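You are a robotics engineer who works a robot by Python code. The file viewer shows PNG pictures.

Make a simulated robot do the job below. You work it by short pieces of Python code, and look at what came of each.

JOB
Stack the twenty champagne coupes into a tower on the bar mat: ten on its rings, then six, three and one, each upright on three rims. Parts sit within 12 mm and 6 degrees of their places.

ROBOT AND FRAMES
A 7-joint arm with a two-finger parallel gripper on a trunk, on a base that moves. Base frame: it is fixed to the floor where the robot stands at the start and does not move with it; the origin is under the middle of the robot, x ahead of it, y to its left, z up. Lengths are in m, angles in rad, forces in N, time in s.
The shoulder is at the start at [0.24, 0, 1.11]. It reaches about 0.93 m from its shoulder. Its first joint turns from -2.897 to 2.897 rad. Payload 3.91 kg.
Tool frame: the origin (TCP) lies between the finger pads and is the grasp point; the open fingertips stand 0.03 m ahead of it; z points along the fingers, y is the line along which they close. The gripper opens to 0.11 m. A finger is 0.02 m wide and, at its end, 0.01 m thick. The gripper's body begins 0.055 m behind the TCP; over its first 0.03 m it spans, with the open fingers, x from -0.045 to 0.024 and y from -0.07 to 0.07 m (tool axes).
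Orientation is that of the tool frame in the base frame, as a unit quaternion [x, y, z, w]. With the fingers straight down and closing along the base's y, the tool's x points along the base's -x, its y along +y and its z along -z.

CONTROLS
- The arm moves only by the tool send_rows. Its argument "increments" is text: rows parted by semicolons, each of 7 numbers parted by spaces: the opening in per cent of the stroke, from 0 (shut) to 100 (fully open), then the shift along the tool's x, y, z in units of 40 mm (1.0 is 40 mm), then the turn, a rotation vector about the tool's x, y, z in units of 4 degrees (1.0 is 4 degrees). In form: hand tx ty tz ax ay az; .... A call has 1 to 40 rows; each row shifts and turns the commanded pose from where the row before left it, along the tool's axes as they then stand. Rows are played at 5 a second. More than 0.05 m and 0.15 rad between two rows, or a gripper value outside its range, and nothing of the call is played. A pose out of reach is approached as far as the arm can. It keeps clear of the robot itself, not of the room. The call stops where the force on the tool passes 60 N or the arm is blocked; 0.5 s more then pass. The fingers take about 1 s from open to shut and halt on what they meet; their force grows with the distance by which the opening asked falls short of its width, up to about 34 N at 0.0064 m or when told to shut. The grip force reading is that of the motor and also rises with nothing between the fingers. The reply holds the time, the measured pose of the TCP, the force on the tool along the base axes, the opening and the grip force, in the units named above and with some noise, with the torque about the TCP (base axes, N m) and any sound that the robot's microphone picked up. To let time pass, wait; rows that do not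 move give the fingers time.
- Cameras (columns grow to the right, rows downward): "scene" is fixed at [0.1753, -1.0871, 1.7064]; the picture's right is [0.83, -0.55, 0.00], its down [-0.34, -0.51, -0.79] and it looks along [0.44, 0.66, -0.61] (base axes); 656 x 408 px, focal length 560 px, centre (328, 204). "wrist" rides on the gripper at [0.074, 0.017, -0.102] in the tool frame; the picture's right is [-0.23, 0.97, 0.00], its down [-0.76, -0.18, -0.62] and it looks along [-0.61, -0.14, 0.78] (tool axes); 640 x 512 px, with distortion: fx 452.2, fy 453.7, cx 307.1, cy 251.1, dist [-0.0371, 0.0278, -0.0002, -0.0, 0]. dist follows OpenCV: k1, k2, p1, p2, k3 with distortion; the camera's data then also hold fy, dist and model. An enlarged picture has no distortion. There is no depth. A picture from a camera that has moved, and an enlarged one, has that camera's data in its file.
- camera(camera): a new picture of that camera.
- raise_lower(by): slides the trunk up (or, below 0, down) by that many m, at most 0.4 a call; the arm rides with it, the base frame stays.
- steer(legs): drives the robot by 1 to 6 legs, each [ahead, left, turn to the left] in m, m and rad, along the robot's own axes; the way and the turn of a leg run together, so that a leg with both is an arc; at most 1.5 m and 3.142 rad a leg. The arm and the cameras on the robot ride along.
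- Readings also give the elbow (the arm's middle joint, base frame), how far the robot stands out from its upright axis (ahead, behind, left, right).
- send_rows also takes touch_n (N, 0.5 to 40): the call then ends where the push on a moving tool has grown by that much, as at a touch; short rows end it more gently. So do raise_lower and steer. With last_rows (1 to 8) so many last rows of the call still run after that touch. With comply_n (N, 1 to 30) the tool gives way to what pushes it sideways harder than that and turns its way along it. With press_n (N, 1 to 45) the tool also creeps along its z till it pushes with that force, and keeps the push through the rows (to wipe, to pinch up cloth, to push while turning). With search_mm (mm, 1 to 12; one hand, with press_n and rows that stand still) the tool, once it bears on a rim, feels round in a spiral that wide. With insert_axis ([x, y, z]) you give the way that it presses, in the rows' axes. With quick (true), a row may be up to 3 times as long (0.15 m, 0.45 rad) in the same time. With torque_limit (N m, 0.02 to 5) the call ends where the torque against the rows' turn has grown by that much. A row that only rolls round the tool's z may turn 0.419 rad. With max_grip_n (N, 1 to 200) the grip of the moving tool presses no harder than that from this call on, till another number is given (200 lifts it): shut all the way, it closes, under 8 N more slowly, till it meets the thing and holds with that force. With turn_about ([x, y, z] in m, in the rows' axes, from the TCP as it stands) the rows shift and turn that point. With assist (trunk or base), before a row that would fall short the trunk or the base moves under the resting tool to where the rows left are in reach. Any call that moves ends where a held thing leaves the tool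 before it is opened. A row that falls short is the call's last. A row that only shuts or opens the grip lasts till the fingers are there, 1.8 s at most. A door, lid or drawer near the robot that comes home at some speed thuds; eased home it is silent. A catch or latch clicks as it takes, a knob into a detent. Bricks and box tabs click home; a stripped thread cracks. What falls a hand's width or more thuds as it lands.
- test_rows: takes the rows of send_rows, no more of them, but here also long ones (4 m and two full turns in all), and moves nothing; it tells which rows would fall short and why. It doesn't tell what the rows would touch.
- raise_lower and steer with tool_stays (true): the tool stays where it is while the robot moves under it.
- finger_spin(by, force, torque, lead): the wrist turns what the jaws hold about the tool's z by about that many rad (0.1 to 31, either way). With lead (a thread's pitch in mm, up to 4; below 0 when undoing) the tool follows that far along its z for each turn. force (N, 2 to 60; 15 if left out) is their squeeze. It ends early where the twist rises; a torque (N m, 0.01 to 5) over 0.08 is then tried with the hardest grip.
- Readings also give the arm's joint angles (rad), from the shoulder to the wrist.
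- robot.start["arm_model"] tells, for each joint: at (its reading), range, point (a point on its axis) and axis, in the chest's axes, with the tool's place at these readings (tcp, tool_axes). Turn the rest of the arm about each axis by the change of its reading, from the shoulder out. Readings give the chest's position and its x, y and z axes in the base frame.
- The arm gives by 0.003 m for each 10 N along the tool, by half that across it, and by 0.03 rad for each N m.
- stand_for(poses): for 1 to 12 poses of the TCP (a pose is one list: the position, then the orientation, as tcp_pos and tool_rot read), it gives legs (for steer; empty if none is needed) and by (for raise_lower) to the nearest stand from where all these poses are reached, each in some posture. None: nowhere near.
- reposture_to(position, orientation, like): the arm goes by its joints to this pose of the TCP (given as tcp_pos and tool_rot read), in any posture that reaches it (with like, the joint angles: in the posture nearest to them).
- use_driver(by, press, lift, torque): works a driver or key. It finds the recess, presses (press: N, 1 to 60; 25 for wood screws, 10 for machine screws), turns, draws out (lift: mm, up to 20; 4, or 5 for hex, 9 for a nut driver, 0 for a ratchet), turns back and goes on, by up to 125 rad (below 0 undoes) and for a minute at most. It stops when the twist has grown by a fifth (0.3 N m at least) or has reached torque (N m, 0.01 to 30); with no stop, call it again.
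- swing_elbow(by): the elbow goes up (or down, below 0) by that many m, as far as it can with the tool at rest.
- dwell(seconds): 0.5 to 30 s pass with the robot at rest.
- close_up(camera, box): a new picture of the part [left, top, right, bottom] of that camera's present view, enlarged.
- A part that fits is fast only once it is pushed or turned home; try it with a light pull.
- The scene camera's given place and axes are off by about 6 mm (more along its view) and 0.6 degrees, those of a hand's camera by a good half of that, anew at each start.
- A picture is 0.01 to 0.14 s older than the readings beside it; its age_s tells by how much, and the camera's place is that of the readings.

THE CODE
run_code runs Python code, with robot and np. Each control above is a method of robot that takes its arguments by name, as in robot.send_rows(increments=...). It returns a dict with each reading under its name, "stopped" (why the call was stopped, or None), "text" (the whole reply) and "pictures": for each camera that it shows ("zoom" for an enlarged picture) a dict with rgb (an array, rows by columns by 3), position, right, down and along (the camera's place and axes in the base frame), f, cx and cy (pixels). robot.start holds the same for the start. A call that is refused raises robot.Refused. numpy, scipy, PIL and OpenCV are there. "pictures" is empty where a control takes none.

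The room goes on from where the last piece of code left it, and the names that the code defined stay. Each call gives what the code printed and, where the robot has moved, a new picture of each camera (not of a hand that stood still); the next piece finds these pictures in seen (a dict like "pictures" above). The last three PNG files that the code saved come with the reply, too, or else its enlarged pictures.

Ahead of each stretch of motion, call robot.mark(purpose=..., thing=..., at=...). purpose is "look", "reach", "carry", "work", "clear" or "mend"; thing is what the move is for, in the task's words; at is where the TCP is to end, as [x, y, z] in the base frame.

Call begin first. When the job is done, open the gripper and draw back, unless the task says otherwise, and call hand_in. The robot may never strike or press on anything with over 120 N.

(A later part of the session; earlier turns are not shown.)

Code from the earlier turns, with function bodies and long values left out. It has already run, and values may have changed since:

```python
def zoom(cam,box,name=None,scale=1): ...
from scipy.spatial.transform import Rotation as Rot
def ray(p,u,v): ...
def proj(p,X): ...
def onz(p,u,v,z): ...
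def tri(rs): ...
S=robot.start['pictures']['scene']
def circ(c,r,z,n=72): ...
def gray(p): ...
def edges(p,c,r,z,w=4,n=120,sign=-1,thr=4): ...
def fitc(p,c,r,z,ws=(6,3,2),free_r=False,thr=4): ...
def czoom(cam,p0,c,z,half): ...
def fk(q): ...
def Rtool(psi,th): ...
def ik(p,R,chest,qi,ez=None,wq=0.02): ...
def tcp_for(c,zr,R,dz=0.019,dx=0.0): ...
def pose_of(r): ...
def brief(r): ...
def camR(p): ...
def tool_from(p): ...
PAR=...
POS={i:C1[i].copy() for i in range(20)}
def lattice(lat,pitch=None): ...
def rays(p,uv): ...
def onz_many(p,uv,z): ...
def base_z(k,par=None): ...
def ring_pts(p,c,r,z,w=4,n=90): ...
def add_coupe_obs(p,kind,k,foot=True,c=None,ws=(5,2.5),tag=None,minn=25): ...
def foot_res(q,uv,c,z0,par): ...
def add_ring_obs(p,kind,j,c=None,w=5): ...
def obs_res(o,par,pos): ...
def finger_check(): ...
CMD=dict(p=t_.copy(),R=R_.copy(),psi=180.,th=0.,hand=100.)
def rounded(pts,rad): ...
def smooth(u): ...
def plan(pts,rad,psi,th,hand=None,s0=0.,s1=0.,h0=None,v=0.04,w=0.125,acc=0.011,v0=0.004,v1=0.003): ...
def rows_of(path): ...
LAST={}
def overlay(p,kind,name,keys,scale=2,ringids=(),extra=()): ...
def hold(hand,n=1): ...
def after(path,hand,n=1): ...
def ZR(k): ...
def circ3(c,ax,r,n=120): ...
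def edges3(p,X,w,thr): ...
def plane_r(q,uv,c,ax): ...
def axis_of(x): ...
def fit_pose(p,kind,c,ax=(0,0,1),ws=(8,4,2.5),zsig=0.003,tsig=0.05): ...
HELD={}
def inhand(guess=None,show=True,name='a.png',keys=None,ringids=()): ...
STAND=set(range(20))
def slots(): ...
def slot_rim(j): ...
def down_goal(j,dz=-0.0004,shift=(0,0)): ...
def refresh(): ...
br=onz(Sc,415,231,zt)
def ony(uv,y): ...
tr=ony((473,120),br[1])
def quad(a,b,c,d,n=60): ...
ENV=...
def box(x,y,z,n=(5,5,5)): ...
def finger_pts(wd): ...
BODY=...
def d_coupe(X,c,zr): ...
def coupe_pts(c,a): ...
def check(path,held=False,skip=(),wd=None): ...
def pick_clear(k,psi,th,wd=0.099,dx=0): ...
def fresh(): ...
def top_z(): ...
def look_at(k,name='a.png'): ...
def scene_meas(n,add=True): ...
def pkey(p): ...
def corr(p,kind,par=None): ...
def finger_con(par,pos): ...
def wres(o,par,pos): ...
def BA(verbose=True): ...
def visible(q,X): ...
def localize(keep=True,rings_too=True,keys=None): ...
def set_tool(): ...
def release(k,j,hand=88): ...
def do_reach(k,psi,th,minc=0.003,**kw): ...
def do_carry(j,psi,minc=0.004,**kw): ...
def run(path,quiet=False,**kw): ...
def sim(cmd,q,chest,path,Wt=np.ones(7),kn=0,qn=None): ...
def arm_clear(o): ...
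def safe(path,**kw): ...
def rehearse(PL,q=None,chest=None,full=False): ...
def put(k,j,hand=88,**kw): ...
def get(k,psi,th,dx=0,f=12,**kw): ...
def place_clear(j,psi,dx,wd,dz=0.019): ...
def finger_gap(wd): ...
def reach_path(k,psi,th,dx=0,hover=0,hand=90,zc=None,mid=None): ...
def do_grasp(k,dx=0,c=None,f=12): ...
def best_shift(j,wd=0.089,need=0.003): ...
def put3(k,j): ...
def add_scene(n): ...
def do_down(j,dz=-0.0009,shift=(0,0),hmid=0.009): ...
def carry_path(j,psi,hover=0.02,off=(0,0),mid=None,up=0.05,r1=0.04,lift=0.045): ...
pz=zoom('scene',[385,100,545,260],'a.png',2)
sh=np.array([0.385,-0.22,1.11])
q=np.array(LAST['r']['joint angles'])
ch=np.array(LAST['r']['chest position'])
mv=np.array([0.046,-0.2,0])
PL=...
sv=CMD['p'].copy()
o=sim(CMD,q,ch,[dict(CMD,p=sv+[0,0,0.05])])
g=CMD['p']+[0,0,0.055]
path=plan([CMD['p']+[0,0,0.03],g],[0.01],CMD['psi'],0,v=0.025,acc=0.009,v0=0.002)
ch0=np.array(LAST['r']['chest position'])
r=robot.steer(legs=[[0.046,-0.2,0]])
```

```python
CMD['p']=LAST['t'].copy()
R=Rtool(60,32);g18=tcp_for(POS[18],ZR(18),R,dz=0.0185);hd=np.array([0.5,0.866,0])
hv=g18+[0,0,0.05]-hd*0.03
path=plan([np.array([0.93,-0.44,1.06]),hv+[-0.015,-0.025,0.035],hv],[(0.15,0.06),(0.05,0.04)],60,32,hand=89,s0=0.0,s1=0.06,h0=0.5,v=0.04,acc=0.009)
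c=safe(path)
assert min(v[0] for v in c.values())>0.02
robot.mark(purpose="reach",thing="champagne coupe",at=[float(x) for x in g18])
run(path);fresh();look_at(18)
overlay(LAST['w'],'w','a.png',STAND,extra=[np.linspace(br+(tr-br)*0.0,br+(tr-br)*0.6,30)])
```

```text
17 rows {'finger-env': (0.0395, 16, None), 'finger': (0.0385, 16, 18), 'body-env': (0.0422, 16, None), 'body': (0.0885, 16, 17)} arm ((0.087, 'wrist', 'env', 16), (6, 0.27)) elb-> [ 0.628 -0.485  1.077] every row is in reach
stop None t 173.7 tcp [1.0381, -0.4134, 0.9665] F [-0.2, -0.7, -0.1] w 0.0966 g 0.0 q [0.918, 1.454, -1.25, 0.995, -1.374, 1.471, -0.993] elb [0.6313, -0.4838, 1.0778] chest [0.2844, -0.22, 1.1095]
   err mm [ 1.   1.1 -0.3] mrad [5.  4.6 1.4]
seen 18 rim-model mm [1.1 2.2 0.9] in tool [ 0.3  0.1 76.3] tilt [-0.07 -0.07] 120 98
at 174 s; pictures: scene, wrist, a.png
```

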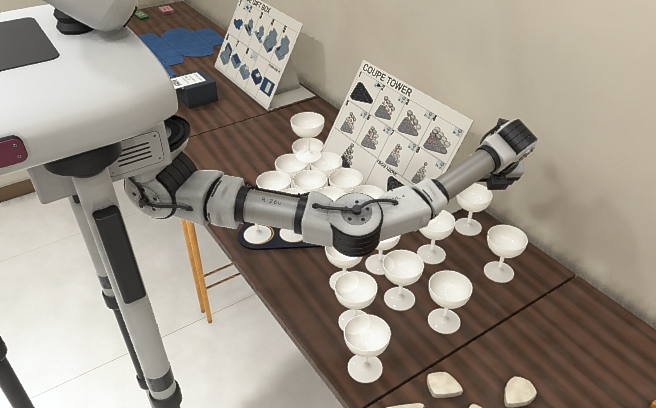

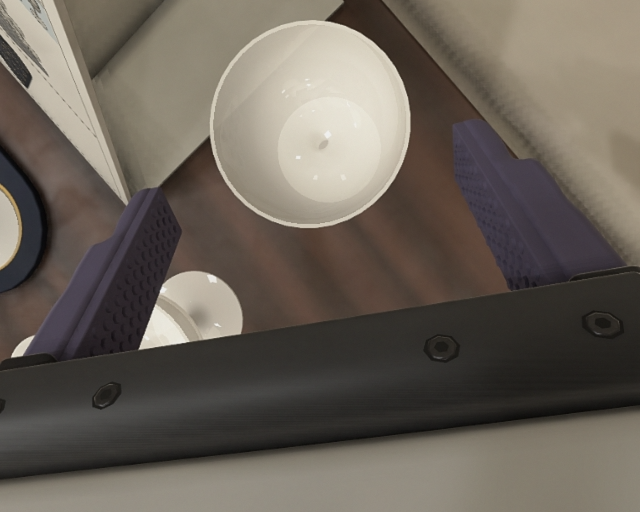

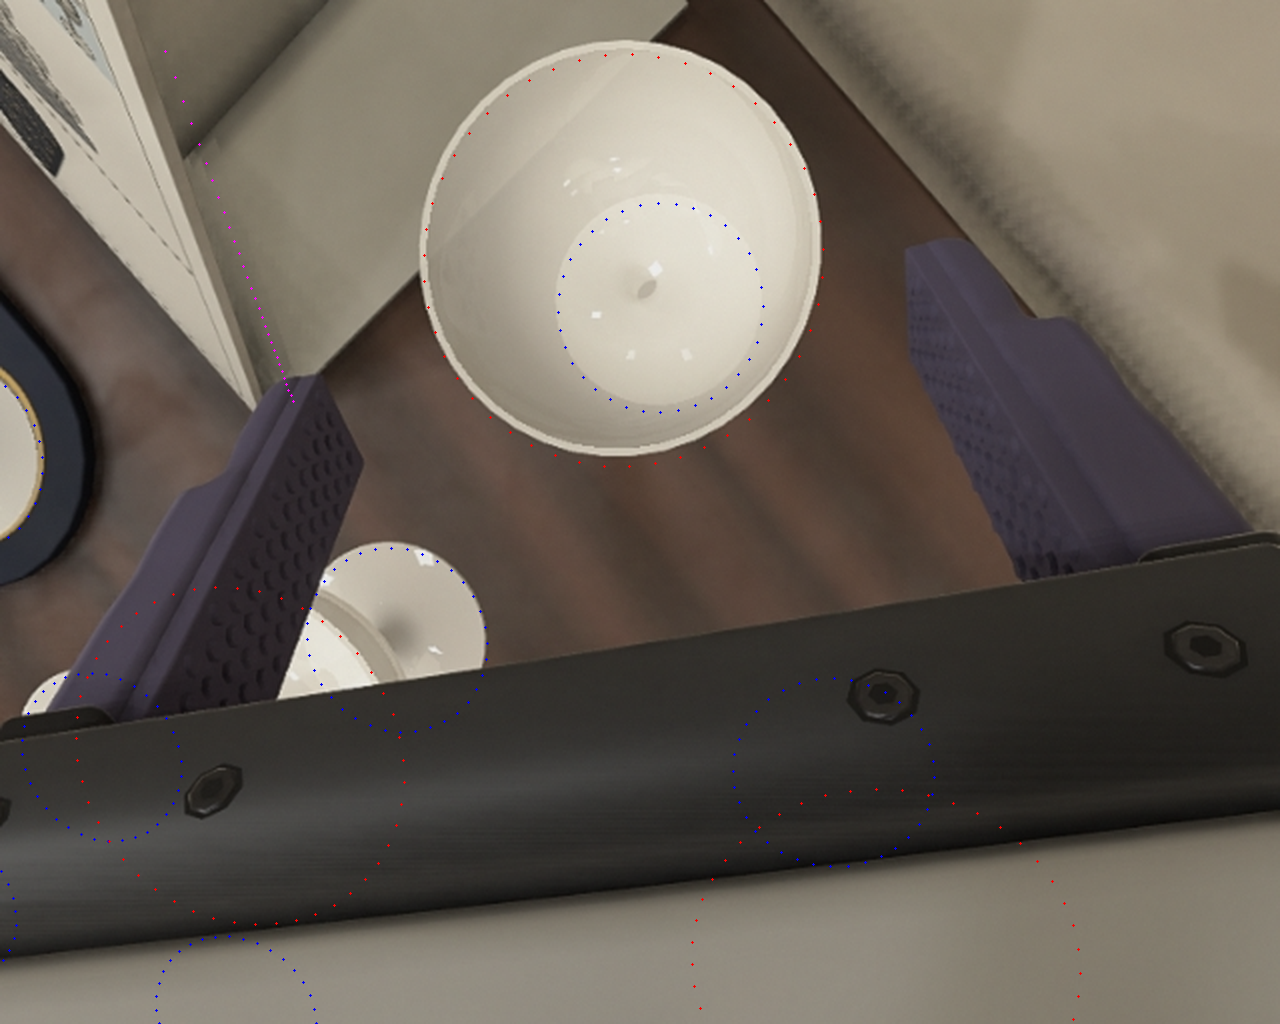

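```python
add_coupe_obs(LAST['w'],'w',18,c=LAST['c'][:2])
d=LAST['c']-LAST['t']-CMD['R'][:,2]*0.019;g=CMD['p']+d
path=plan([CMD['p']+d*0.5,g],[0.01],60,32,v=0.018,acc=0.006,v1=0.002);c=safe(path)
assert min(c['finger-env'][0],c['body-env'][0])>0.015
robot.mark(purpose="reach",thing="champagne coupe",at=[float(x) for x in g])
r=run(after(after(path,89,1),0,2),max_grip_n=12);fresh()
STAND.discard(18);inhand(LAST['c'],show=False)
assert 0.079<r['width']<0.085
th=32;R=Rtool(55,th);s=slot_rim(11);g=s-R@HELD['c']+[0,0,0.02];p0=CMD['p'];HELD['zsup']=s[2]-PAR['H']
path=plan([p0+[0,0,0.03],p0+[-0.025,-0.04,0.155],np.array([0.87,-0.45,1.085]),np.r_[g[:2]+[0,-0.012],g[2]+0.035],g],[(0.02,0.03),(0.05,0.06),(0.1,0.15),(0.05,0.025)],55,th,s0=0.15,s1=0.05,v=0.038,acc=0.008,v0=0.003,v1=0.002)
c=safe(path,held=True)
```

```text
7 rows {'finger-env': (0.0229, 6, None), 'finger': (0.006, 6, 18), 'body-env': (0.0277, 6, None), 'body': (0.0402, 6, 17)} arm ((0.069, 'elbow', 12, 6), (6, 0.55)) elb-> [ 0.638 -0.472  1.056] every row is in reach
stop None t 178.0 tcp [1.0535, -0.387, 0.9174] F [0.0, 0.5, -0.1] w 0.0838 g 9.5 q [0.871, 1.393, -1.288, 0.983, -1.41, 1.391, -0.993] elb [0.6407, -0.4736, 1.0563] chest [0.2844, -0.22, 1.1095]
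   err mm [ 1.3  0.3 -1.9] mrad [ 1.9  4.1 -0.1]
held: in tool mm [-0.1 -0.3 18.5] rim [ 1.0582 -0.3779  0.9017] foot [ 1.0584 -0.3781  0.7969] tilt deg [-0.13  0.09] 105 119
25 rows {'finger-env': (0.0245, 2, None), 'finger': (0.0231, 24, 110), 'body-env': (0.0276, 0, None), 'body': (0.0424, 0, 17), 'held-env': (0.0302, 3, None), 'held': (0.009, 24, 110)} arm ((0.072, 'wrist', 'env', 0), (4, 0.32)) elb-> [ 0.577 -0.525  1.132] every row is in reach
at 178 s; pictures: scene, wrist
```

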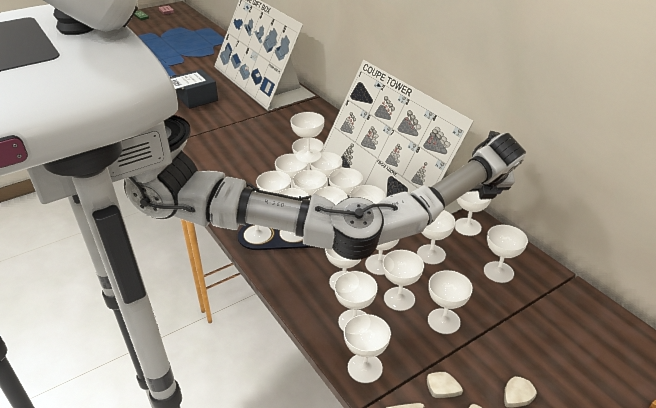

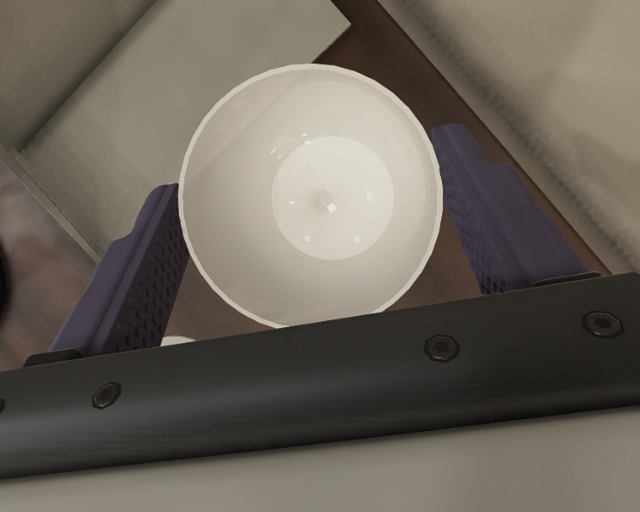

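```python
def held_profile(path):
    out=[]
    for w in path:
        R=Rtool(w['psi'],w['th']);X=coupe_pts(w['p']+R@HELD['c'],R@HELD['a'])
        out.append(round(min(d_coupe(X,POS[k],ZR(k)).min() for k in STAND)*1e3))
    return out
hp=held_profile(path);print(hp);assert min(hp[:-4])>=15
robot.mark(purpose="carry",thing="champagne coupe",at=[float(x) for x in g-[0,0,0.02]])
r=run(path);fresh();localize();inhand();print('rim-slot',((HELD['cw']-slot_rim(11))*1e3).round(1))
```

```text
[62, 63, 66, 73, 55, 52, 52, 53, 56, 58, 59, 60, 61, 61, 55, 55, 55, 55, 55, 54, 47, 29, 18, 11, 9]
stop None t 183.5 tcp [0.8031, -0.1276, 1.0501] F [0.3, -0.6, -1.5] w 0.0838 g 10.1 q [1.098, 1.588, -1.243, 2.251, -1.466, 1.269, 0.223] elb [0.5787, -0.5244, 1.1306] chest [0.2853, -0.22, 1.1129]
   err mm [-0.8  0.8  0.4] mrad [0.7 4.1 2.3]
localize [('rim', 100, 46, 0.07), ('rim', 101, 63, 0.07), ('rim', 102, 36, 0.06), ('rim', 104, 72, 0.08), ('rim', 105, 74, 0.09), ('rim', 107, 64, 0.1), ('rim', 110, 82, 0.18)] [-0.4 -1.8 -0.7 -1.7 -0.9  0.8]
held: in tool mm [-0.1 -0.3 18.5] rim [ 0.8077 -0.1202  1.0334] foot [ 0.808  -0.1208  0.9286] tilt deg [-0.18  0.32] 64 30
rim-slot [-1.1 -1.2 19.6]
at 184 s; pictures: scene, wrist, a.png
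```

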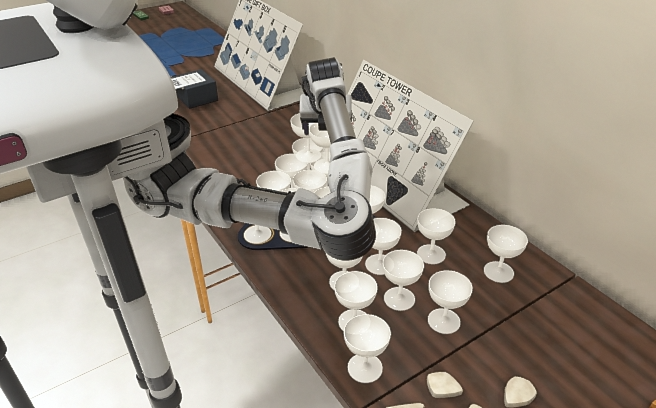

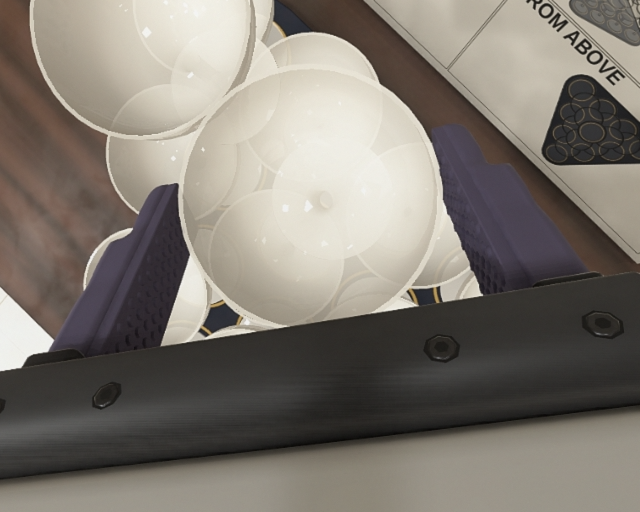

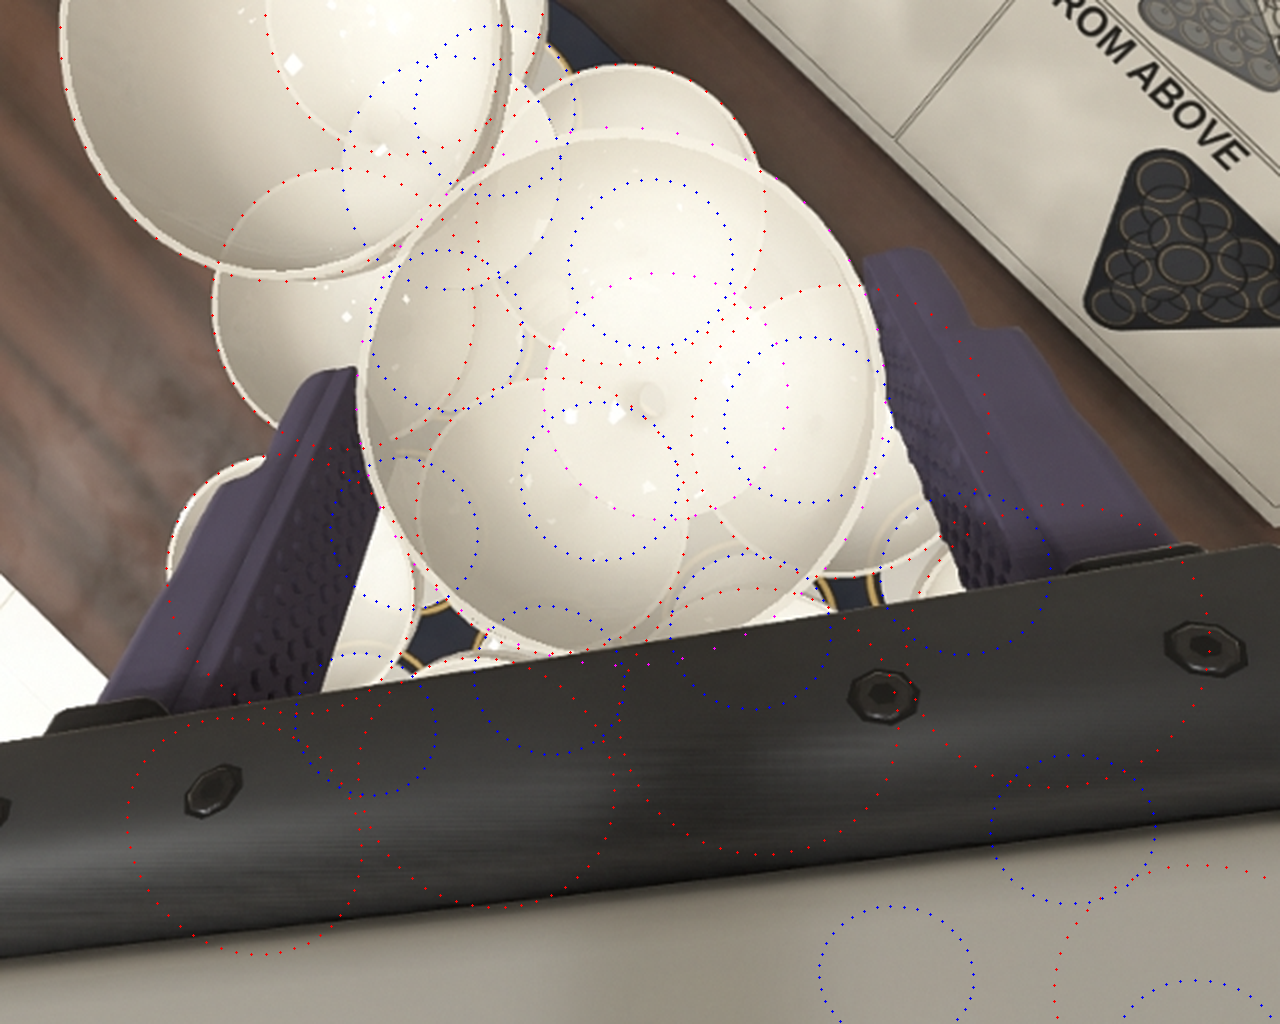

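```python
def put(k,j,hand=88,**kw):
    r=do_down(j,**kw)
    assert -0.6<r['mean force'][2]<5 and np.linalg.norm((HELD['cw']-slot_rim(j))[:2]-kw.get('shift',0))<0.003
    release(k,j,hand)
def do_carry(j,psi,minc=0.004,**kw):
    path,g=carry_path(j,psi,**kw);c=safe(path,held=True);hp=held_profile(path);print(hp)
    assert min(v[0] for v in c.values())>minc and min(c['finger-env'][0],c['body-env'][0],c['held-env'][0])>0.015,c
    assert min(hp[:-4])>=14
    robot.mark(purpose="carry",thing="champagne coupe",at=[float(x) for x in g])
    r=run(path);fresh();localize();inhand()
    print('rim-slot',((HELD['cw']-slot_rim(j))*1e3).round(1))
put(18,11,dz=-0.0008,shift=np.array([0.0006,0.0003]))
get(19,20,30)
do_carry(12,52,off=(0,-0.002))
```

```text
down by [  1.6   1.8 -20.4]
F [0.0, -0.33, 1.26] g 9.7
localize [('rim', 100, 35, 0.07), ('rim', 101, 55, 0.07), ('rim', 102, 38, 0.09), ('rim', 104, 71, 0.08), ('rim', 105, 74, 0.1), ('rim', 107, 70, 0.09), ('rim', 110, 68, 0.09)] [-0.9 -0.1 -0.7  2.  -0.6  0.6]
held: in tool mm [-0.  -0.3 18.5] rim [ 0.8098 -0.1181  1.0146] foot [ 0.8103 -0.1183  0.9098] tilt deg [-0.28  0.12] 65 26
rim-slot [1.  0.8 0.8] gaps {110: 4.5}
localize [('rim', 100, 38, 0.07), ('rim', 101, 55, 0.06), ('rim', 102, 53, 0.09), ('rim', 103, 27, 0.3), ('rim', 104, 77, 0.08), ('rim', 105, 73, 0.08), ('rim', 107, 60, 0.13), ('rim', 110, 68, 0.14)] [-1.5 -1.6 -0.3  0.4  1.3  0.5]
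released w 0.0963 rim-slot mm [1.4 0.5 0.5] tilt [-0.08 -0.09] 57 26
pick clearance [0.0471 0.0894]
22 rows {'finger-env': (0.1046, 19, None), 'finger': (0.0061, 1, 111), 'body-env': (0.0891, 18, None), 'body': (0.0524, 0, 111)} arm ((0.073, 'elbow', 11, 21), (4, 0.3)) elb-> [ 0.538 -0.543  1.058] every row is in reach
stop None t 191.3 tcp [0.9956, -0.5359, 0.9191] F [0.7, 0.5, -0.4] w 0.0997 g 0.1 q [1.218, 1.414, -1.391, 1.258, -1.595, 1.203, -0.36] elb [0.5418, -0.5432, 1.0603] chest [0.2842, -0.2205, 1.109]
   err mm [ 1.   0.1 -2.4] mrad [3.6 4.8 2.1]
seen 19 rim-model mm [ 0.6  0.3 -1.3] in tool [ 0.4 -0.2 17.4] tilt [-0.09  0.  ] 105 85
grasp w 0.0814 g 10.5 F [-0.24, -0.16, -0.03] corr [ 0.3 -0.3 -1.6] 0
held: in tool mm [ 0.5 -0.3 17.3] rim [ 1.0021 -0.533   0.9006] foot [ 1.0022 -0.533   0.7958] tilt deg [-0.08  0.01] 93 106
21 rows {'finger-env': (0.1067, 4, None), 'finger': (0.021, 20, 111), 'body-env': (0.0888, 4, None), 'body': (0.0613, 0, 17), 'held-env': (0.0871, 11, None), 'held': (0.0105, 20, 111)} arm ((0.077, 'elbow', 11, 0), (4, 0.35)) elb-> [ 0.514 -0.558  1.118] every row is in reach
[72, 74, 80, 90, 82, 80, 73, 59, 47, 48, 49, 51, 51, 46, 47, 48, 45, 28, 18, 11, 11]
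stop None t 198.1 tcp [0.8041, -0.2169, 1.049] F [-0.3, -0.1, -1.3] w 0.0814 g 9.6 q [1.293, 1.562, -1.204, 2.217, -1.375, 1.342, 0.045] elb [0.5141, -0.5557, 1.1151] chest [0.2852, -0.2204, 1.1036]
   err mm [ 0.4 -0.3  0.5] mrad [1.  0.9 0.1]
localize [('rim', 102, 65, 0.08), ('rim', 103, 43, 0.12), ('rim', 104, 36, 0.06), ('rim', 105, 59, 0.09), ('rim', 106, 79, 0.09), ('rim', 107, 109, 0.09), ('rim', 108, 53, 0.14), ('rim', 109, 34, 0.12), ('rim', 111, 86, 0.15)] [-0.9 -0.9 -1.   1.3  1.5  0.4]
held: in tool mm [ 0.5 -0.3 17.3] rim [ 0.8085 -0.2105  1.0332] foot [ 0.8092 -0.2103  0.9284] tilt deg [-0.38 -0.13] 65 24
rim-slot [-0.8 -3.1 19.4]
at 198 s; pictures: scene, wrist, a.png
```

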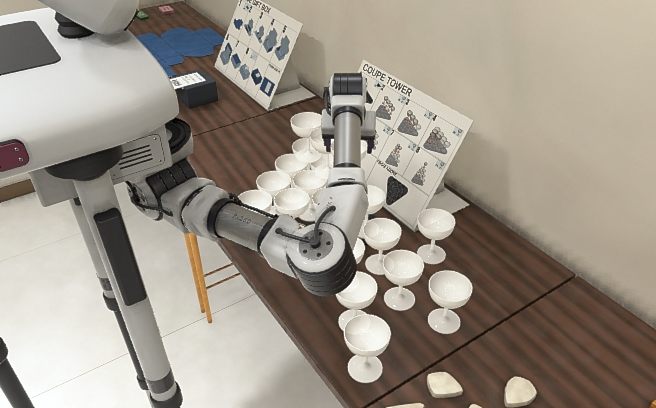

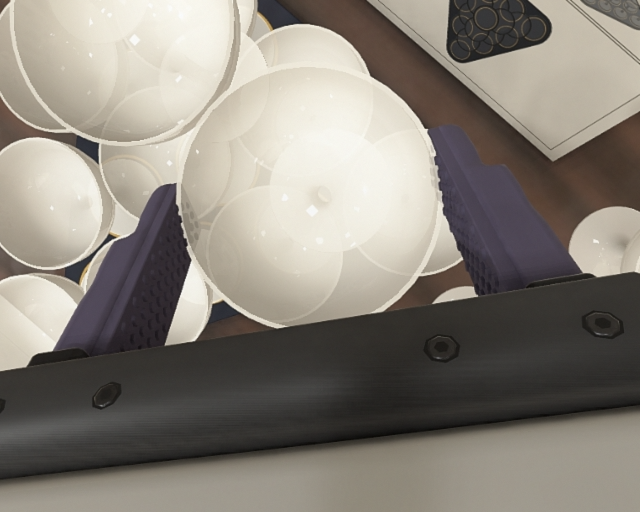

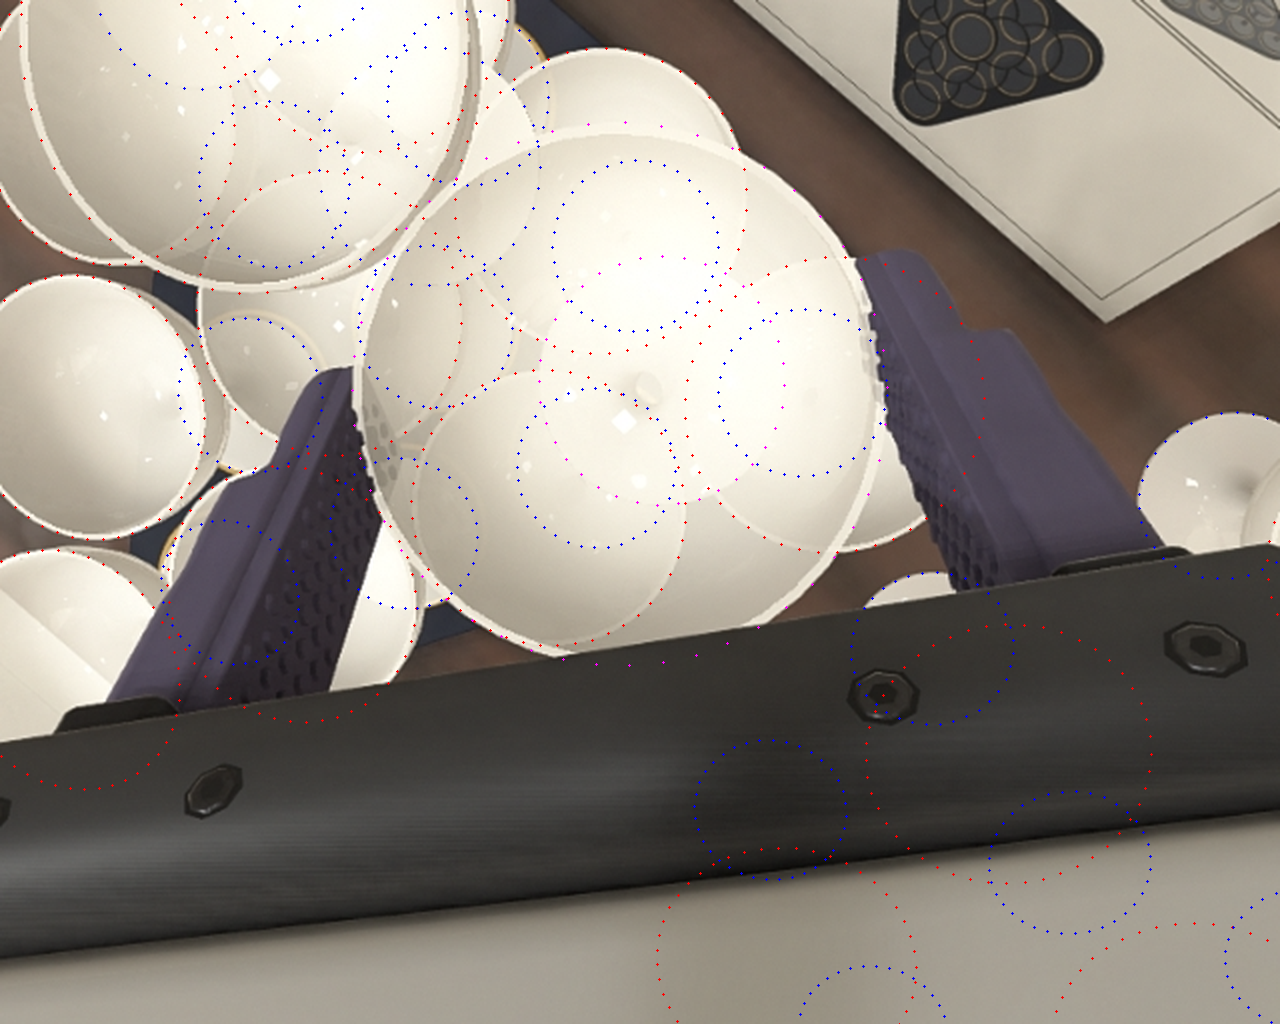

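```python
put(19,12,dz=-0.0006,shift=np.array([0.0004,-0.0003]))
get(13,8,0)
for n in (110,111,112): add_scene(n)
print()
do_carry(13,2,mid=(0.68,-0.15),off=(-0.002,0))
```

```text
down by [  0.8   2.7 -20. ]
F [0.55, -0.11, 1.14] g 9.6
localize [('rim', 102, 61, 0.1), ('rim', 103, 51, 0.1), ('rim', 105, 36, 0.1), ('rim', 106, 90, 0.08), ('rim', 107, 91, 0.08), ('rim', 108, 64, 0.1), ('rim', 109, 29, 0.11), ('rim', 111, 62, 0.15)] [-0.6 -1.6 -0.2  2.2  1.8  0.1]
held: in tool mm [ 0.5 -0.3 17.3] rim [ 0.8097 -0.2081  1.0141] foot [ 0.8104 -0.2079  0.9093] tilt deg [-0.36 -0.07] 56 22
rim-slot [ 0.4 -0.6  0.3] gaps {111: 5.6}
localize [('rim', 102, 58, 0.06), ('rim', 103, 58, 0.07), ('rim', 105, 37, 0.08), ('rim', 106, 82, 0.09), ('rim', 107, 91, 0.07), ('rim', 108, 39, 0.09), ('rim', 109, 21, 0.12), ('rim', 111, 61, 0.11)] [-0.5 -0.8  0.   1.3  1.7 -1.3]
released w 0.0971 rim-slot mm [ 0.9 -0.7  0.2] tilt [-0.05 -0.11] 58 23
pick clearance [0.0198 0.2311]
17 rows {'finger-env': (0.1646, 0, None), 'finger': (0.0058, 0, 112), 'body-env': (0.2083, 0, None), 'body': (0.0529, 0, 112)} arm ((0.12, 'wrist', 112, 16), (4, 0.21)) elb-> [ 0.401 -0.58   1.14 ] every row is in reach
stop None t 204.7 tcp [0.6928, -0.3656, 0.9209] F [0.1, -0.1, 0.8] w 0.0994 g 0.1 q [1.623, 1.669, -1.541, 2.353, -1.48, 1.522, 0.585] elb [0.4034, -0.5792, 1.1411] chest [0.2851, -0.2204, 1.1031]
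   err mm [-0.4 -1.9  0.2] mrad [ 0.8 -0.5  4.2]
seen 13 rim-model mm [-1.2 -0.8  0.2] in tool [-0.7 -1.2 18.5] tilt [-0.11  0.08] 120 73
grasp w 0.0826 g 9.9 F [-0.04, 0.0, 0.13] corr [-0.6 -1.2 -0.5] 0
held: in tool mm [-0.7 -0.3 18.4] rim [ 0.6907 -0.3662  0.9023] foot [ 0.6909 -0.366   0.7975] tilt deg [-0.14 -0.16] 117 100
110 [0.7 0.9] 117 0.09 | 111 [0.3 0.9] 108 0.09 | 112 [0.7 1. ] 16 0.3 | 
20 rows {'finger-env': (0.2641, 0, None), 'finger': (0.0247, 0, 12), 'body-env': (0.2319, 0, None), 'body': (0.0757, 0, 12), 'held-env': (0.2126, 19, None), 'held': (0.0107, 19, 111)} arm ((0.124, 'wrist', 112, 0), (2, 0.0)) elb-> [ 0.614 -0.414  1.306] every row is in reach
[18, 20, 29, 38, 26, 29, 40, 51, 60, 45, 41, 43, 44, 45, 37, 28, 22, 17, 12, 11]
stop None t 211.1 tcp [0.7311, -0.0772, 1.0523] F [1.3, 0.7, -0.8] w 0.0826 g 10.1 q [0.761, 1.897, -1.311, 2.155, -1.157, 1.597, 1.401] elb [0.6531, -0.4298, 1.2356] chest [0.2839, -0.2201, 1.1104]
   err mm [-0.7 -0.1  0.7] mrad [0.5 1.  6.8]
localize [('rim', 104, 55, 0.12), ('rim', 105, 48, 0.05), ('rim', 106, 55, 0.05), ('rim', 107, 89, 0.05), ('rim', 108, 88, 0.04), ('rim', 109, 45, 0.13), ('rim', 110, 37, 0.11)] [ 0.8 -0.5 -0.1  0.7  0.5 -0.6]
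held: in tool mm [-0.8 -0.4 18.6] rim [ 0.7299 -0.0756  1.0342] foot [ 0.7297 -0.0753  0.9294] tilt deg [ 0.13 -0.18] 83 69
rim-slot [-2.  -0.5 20.4]
at 211 s; pictures: scene, wrist, a.png
```

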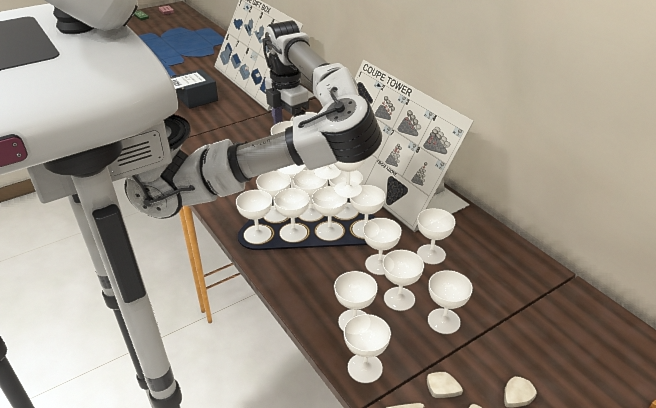

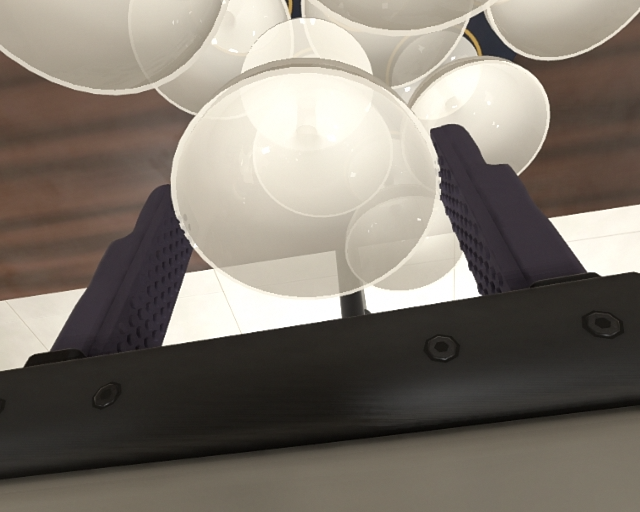

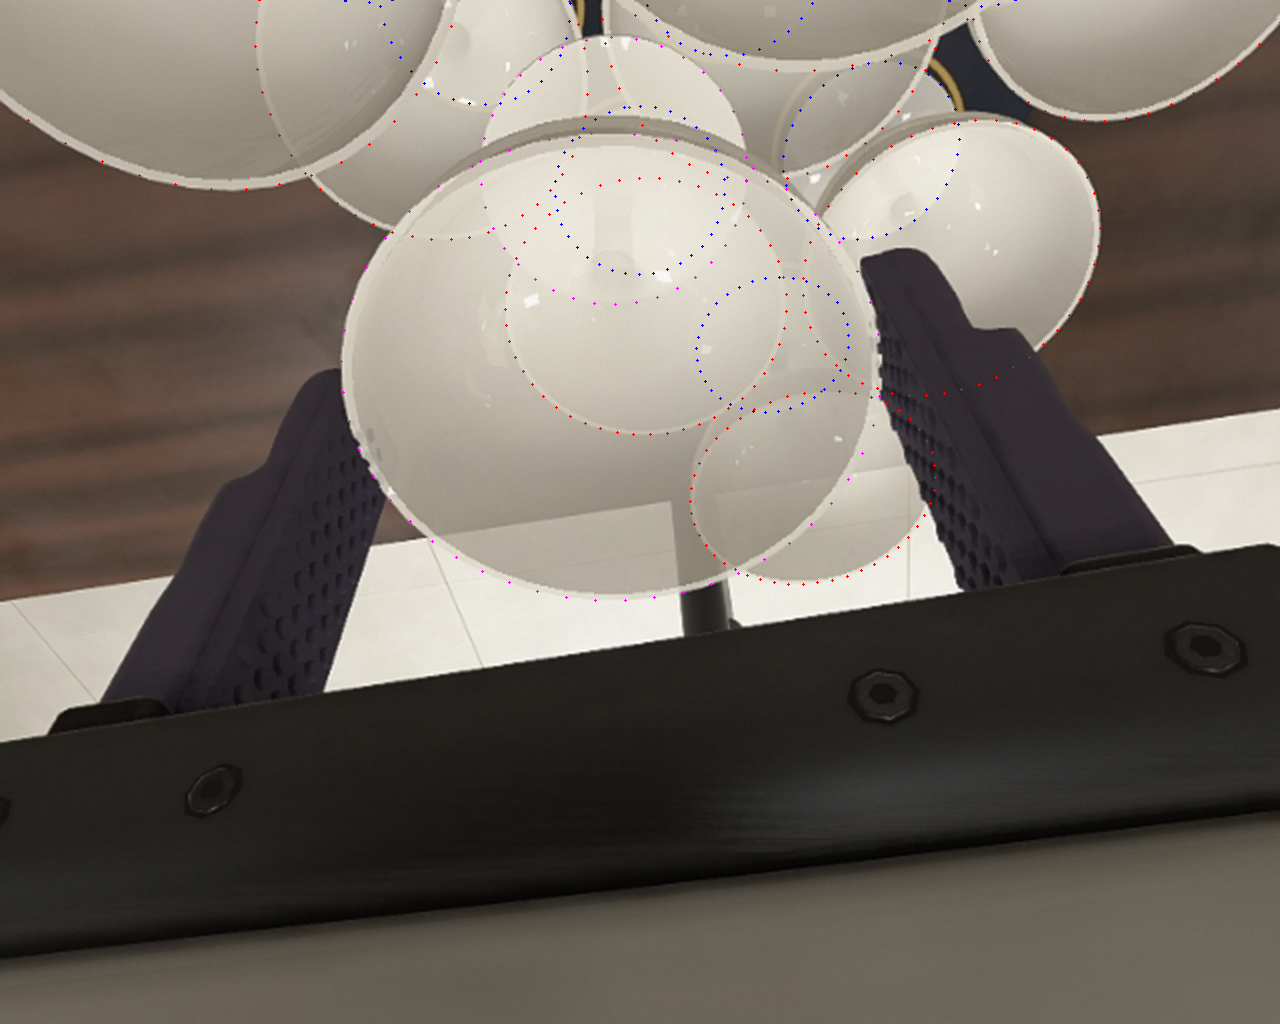

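```python
put(13,13,dz=-0.0006,shift=np.array([0.0,0.0008]))
get(14,30,0,dx=0.0065,mid=(0.72,-0.32,1.085))
do_carry(14,30.4,mid=(0.70,-0.28),off=(-0.003,-0.002))
```

```text
down by [  2.1   1.1 -21. ]
F [0.19, -0.02, 0.02] g 10.4
localize [('rim', 104, 55, 0.11), ('rim', 105, 44, 0.08), ('rim', 106, 47, 0.09), ('rim', 107, 103, 0.08), ('rim', 108, 90, 0.06), ('rim', 109, 74, 0.2), ('rim', 110, 35, 0.09), ('rim', 111, 28, 0.18)] [ 1.2  0.1 -0.2  1.3  0.3 -1.3]
held: in tool mm [-0.7 -0.4 18.5] rim [ 0.7319 -0.0753  1.0143] foot [ 0.7317 -0.075   0.9095] tilt deg [ 0.11 -0.14] 85 53
rim-slot [-0.1 -0.1  0.5] gaps {110: 6.2, 111: 5.5}
localize [('rim', 104, 53, 0.12), ('rim', 105, 45, 0.09), ('rim', 106, 45, 0.09), ('rim', 107, 97, 0.07), ('rim', 108, 94, 0.05), ('rim', 109, 85, 0.13), ('rim', 110, 39, 0.11), ('rim', 111, 28, 0.15)] [1.  0.1 0.3 0.2 0.5 0.1]
released w 0.0967 rim-slot mm [ 0.3 -0.1  0.4] tilt [ 0.22 -0.01] 86 47
pick clearance [0.0228 0.1422]
20 rows {'finger-env': (0.1751, 19, None), 'finger': (0.0055, 0, 113), 'body-env': (0.142, 19, None), 'body': (0.0479, 18, 112)} arm ((0.085, 'elbow', 11, 19), (6, 0.1)) elb-> [ 0.489 -0.562  1.059] every row is in reach
stop None t 218.2 tcp [0.7857, -0.3674, 0.921] F [-0.6, 0.5, -0.3] w 0.0985 g 0.1 q [1.388, 1.602, -1.545, 2.072, -1.531, 1.581, 0.157] elb [0.4837, -0.5665, 1.1249] chest [0.2847, -0.221, 1.1099]
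   err mm [-0.5  0.1  0.8] mrad [0.1 3.  3. ]
seen 14 rim-model mm [0.3 0.  0.9] in tool [ 7.1  0.5 18.3] tilt [-0.02 -0.03] 117 85
grasp w 0.0835 g 10.0 F [0.1, 0.02, -0.05] corr [ 0.6  0.4 -0.7] 0
held: in tool mm [ 7.2 -0.3 18.5] rim [ 0.7917 -0.3634  0.9029] foot [ 0.7917 -0.3634  0.7981] tilt deg [-0.03 -0.02] 119 89
19 rows {'finger-env': (0.1758, 0, None), 'finger': (0.0129, 18, 113), 'body-env': (0.143, 0, None), 'body': (0.0479, 1, 112), 'held-env': (0.1235, 0, None), 'held': (0.01, 18, 113)} arm ((0.098, 'wrist', 112, 0), (2, 0.23)) elb-> [ 0.574 -0.499  1.243] every row is in reach
[30, 32, 39, 52, 39, 40, 46, 49, 52, 48, 42, 36, 29, 24, 22, 19, 16, 11, 10]
stop None t 224.3 tcp [0.7251, -0.1706, 1.0534] F [-0.4, -0.9, -0.8] w 0.0835 g 10.2 q [1.075, 1.92, -1.274, 2.25, -1.115, 1.571, 0.7] elb [0.5735, -0.4996, 1.2438] chest [0.2853, -0.2188, 1.1101]
   err mm [ 0.5 -1.5  0.7] mrad [-1.7  3.  -3.7]
localize [('rim', 106, 42, 0.06), ('rim', 107, 80, 0.08), ('rim', 108, 77, 0.07), ('rim', 109, 35, 0.13), ('rim', 112, 39, 0.06), ('rim', 113, 64, 0.1)] [ 0.8  0.4 -0.1  1.6  2.4 -0.5]
held: in tool mm [ 7.1 -0.3 18.6] rim [ 0.7303 -0.1666  1.0344] foot [ 0.7297 -0.1665  0.9296] tilt deg [ 0.36 -0.05] 95 43
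rim-slot [-2.1 -3.  20.6]
at 224 s; pictures: scene, wrist, a.png
```

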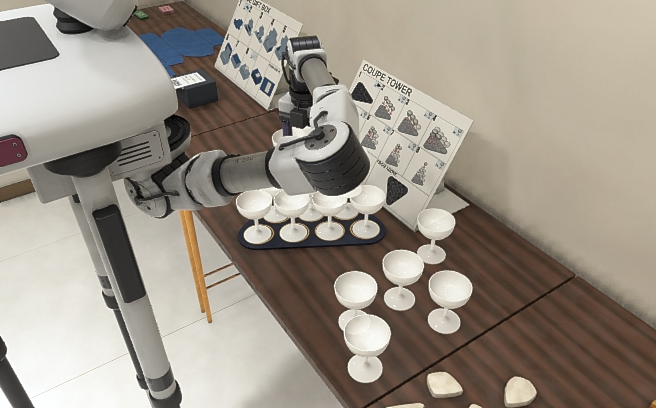

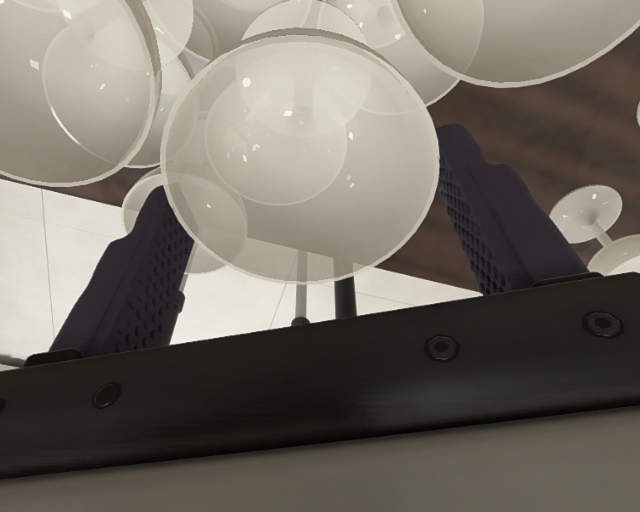

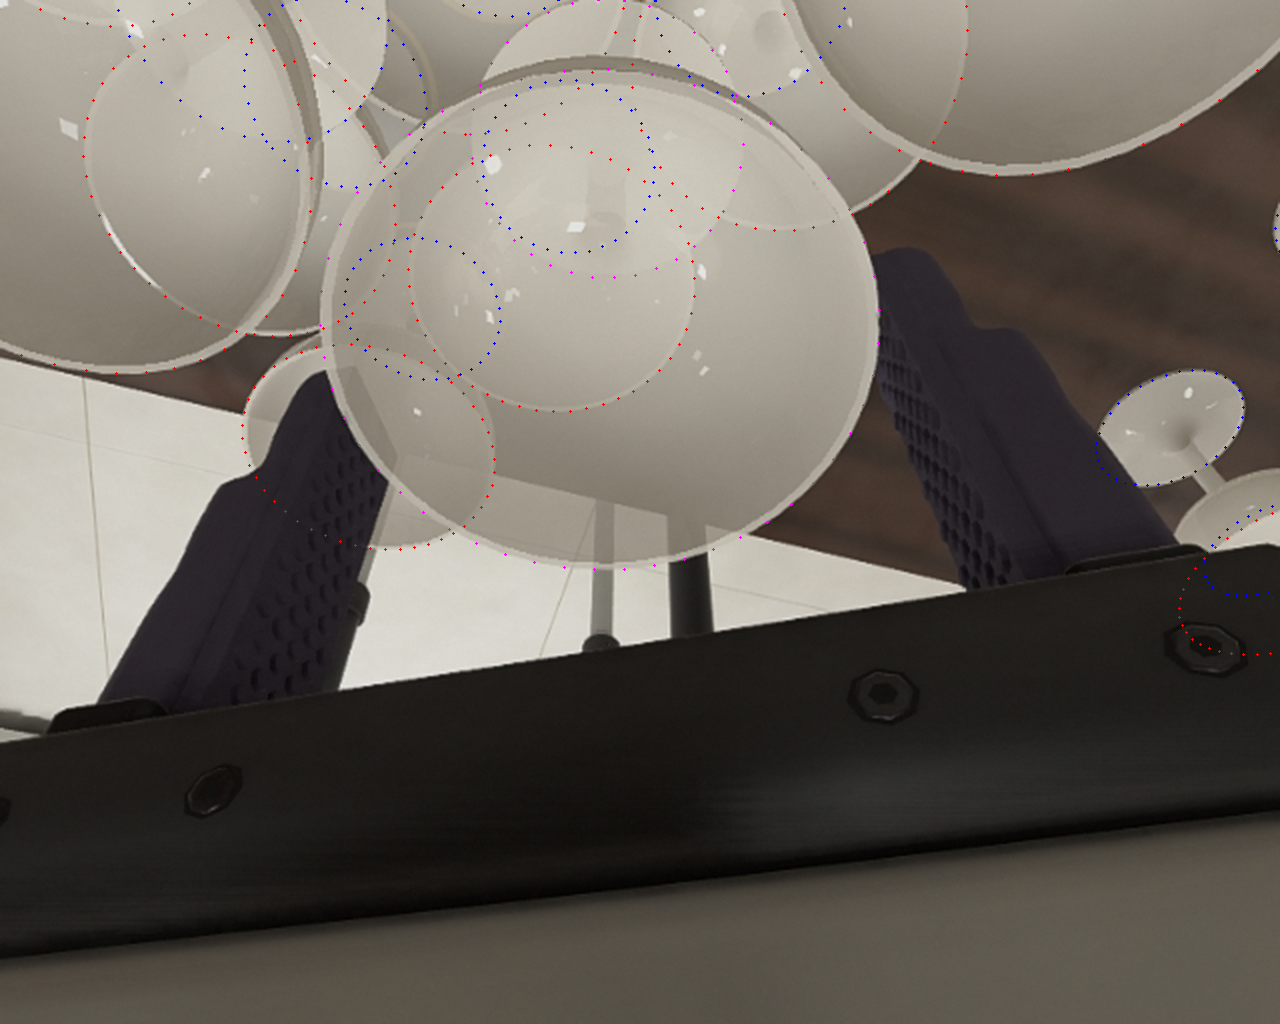

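```python
r=do_down(14,dz=-0.0006,shift=best_shift(14)+[-0.0004,-0.0004],hmid=0.014);fg=finger_gap(0.091);print(fg)
assert -0.6<r['mean force'][2]<5 and min(fg.values())>2
release(14,14,82);assert LAST['r']['width']>0.088
get(12,10,0,minc=0.0018)
do_carry(15,3,off=(-0.002,0),mid=(0.63,-0.22))
```

```text
shift [0. 0.] finger gap 4.8 rim gap 4.4
down by [  2.    2.5 -21.2]
F [0.36, 0.11, 0.87] g 9.9
localize [('rim', 106, 53, 0.07), ('rim', 107, 79, 0.08), ('rim', 108, 76, 0.07), ('rim', 109, 27, 0.2), ('rim', 112, 38, 0.08), ('rim', 113, 44, 0.06)] [-0.   0.5 -0.   2.5  1.9 -1.5]
held: in tool mm [ 7.1 -0.3 18.6] rim [ 0.7319 -0.1637  1.0141] foot [ 0.7314 -0.1637  0.9093] tilt deg [ 0.24 -0.04] 94 46
rim-slot [-0.5 -0.1  0.4] gaps {111: 6.5, 112: 6.0, 113: 4.5}
{111: 56.7, 112: 5.6, 113: 4.7}
localize [('rim', 106, 47, 0.1), ('rim', 107, 79, 0.12), ('rim', 108, 79, 0.07), ('rim', 109, 21, 0.2), ('rim', 112, 37, 0.07), ('rim', 113, 44, 0.07)] [ 1.2 -0.6  0.8 -0.3  3.1 -0.5]
released w 0.0904 rim-slot mm [-0.6 -0.   0.3] tilt [ 0.3  -0.03] 95 42
pick clearance [0.0208 0.3008]
19 rows {'finger-env': (0.2523, 0, None), 'finger': (0.0028, 0, 114), 'body-env': (0.2408, 0, None), 'body': (0.0735, 18, 11)} arm ((0.153, 'wrist', 12, 18), (2, 0.23)) elb-> [ 0.298 -0.569  1.093] every row is in reach
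stop None t 231.5 tcp [0.6449, -0.4706, 0.9219] F [-0.1, -0.1, -0.5] w 0.0991 g 0.0 q [1.911, 1.588, -1.534, 2.288, -1.529, 1.588, 0.197] elb [0.2978, -0.5704, 1.1205] chest [0.2855, -0.2204, 1.1115]
   err mm [0.8 0.3 1.4] mrad [4.7 2.5 3.8]
seen 12 rim-model mm [0.6 0.5 1. ] in tool [-0.1 -0.2 18.8] tilt [-0.08 -0.01] 96 107
grasp w 0.0826 g 10.1 F [0.07, 0.15, 0.15] corr [-0.1 -0.3 -0.2] 0
held: in tool mm [-0.2 -0.3 18.8] rim [ 0.6447 -0.4699  0.9029] foot [ 0.6448 -0.4699  0.7981] tilt deg [-0.07 -0.02] 93 106
21 rows {'finger-env': (0.3276, 0, None), 'finger': (0.0251, 0, 11), 'body-env': (0.3015, 0, None), 'body': (0.0757, 0, 11), 'held-env': (0.2809, 20, None), 'held': (0.0092, 20, 114)} arm ((0.171, 'wrist', 11, 0), (2, 0.0)) elb-> [ 0.553 -0.462  1.322] every row is in reach
[31, 33, 40, 51, 40, 44, 54, 65, 78, 98, 106, 77, 53, 41, 28, 23, 21, 18, 15, 10, 9]
stop None t 238.2 tcp [0.6539, -0.1224, 1.053] F [0.0, 0.0, -1.3] w 0.0826 g 10.3 q [0.984, 1.929, -1.18, 2.409, -1.042, 1.546, 1.436] elb [0.597, -0.4774, 1.2485] chest [0.285, -0.2201, 1.1097]
   err mm [-0.9 -0.9  1.6] mrad [6.5 7.4 1. ]
localize [('rim', 107, 55, 0.08), ('rim', 108, 45, 0.05), ('rim', 109, 67, 0.06), ('rim', 113, 38, 0.09)] [ 0.9 -0.7 -0.7  0.1 -0.6 -1. ]
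held: in tool mm [-0.1 -0.3 19. ] rim [ 0.6534 -0.1212  1.0344] foot [ 0.6526 -0.121   0.9297] tilt deg [ 0.46 -0.09] 76 68
rim-slot [-2.1 -1.4 20.7]
at 238 s; pictures: scene, wrist, a.png
```

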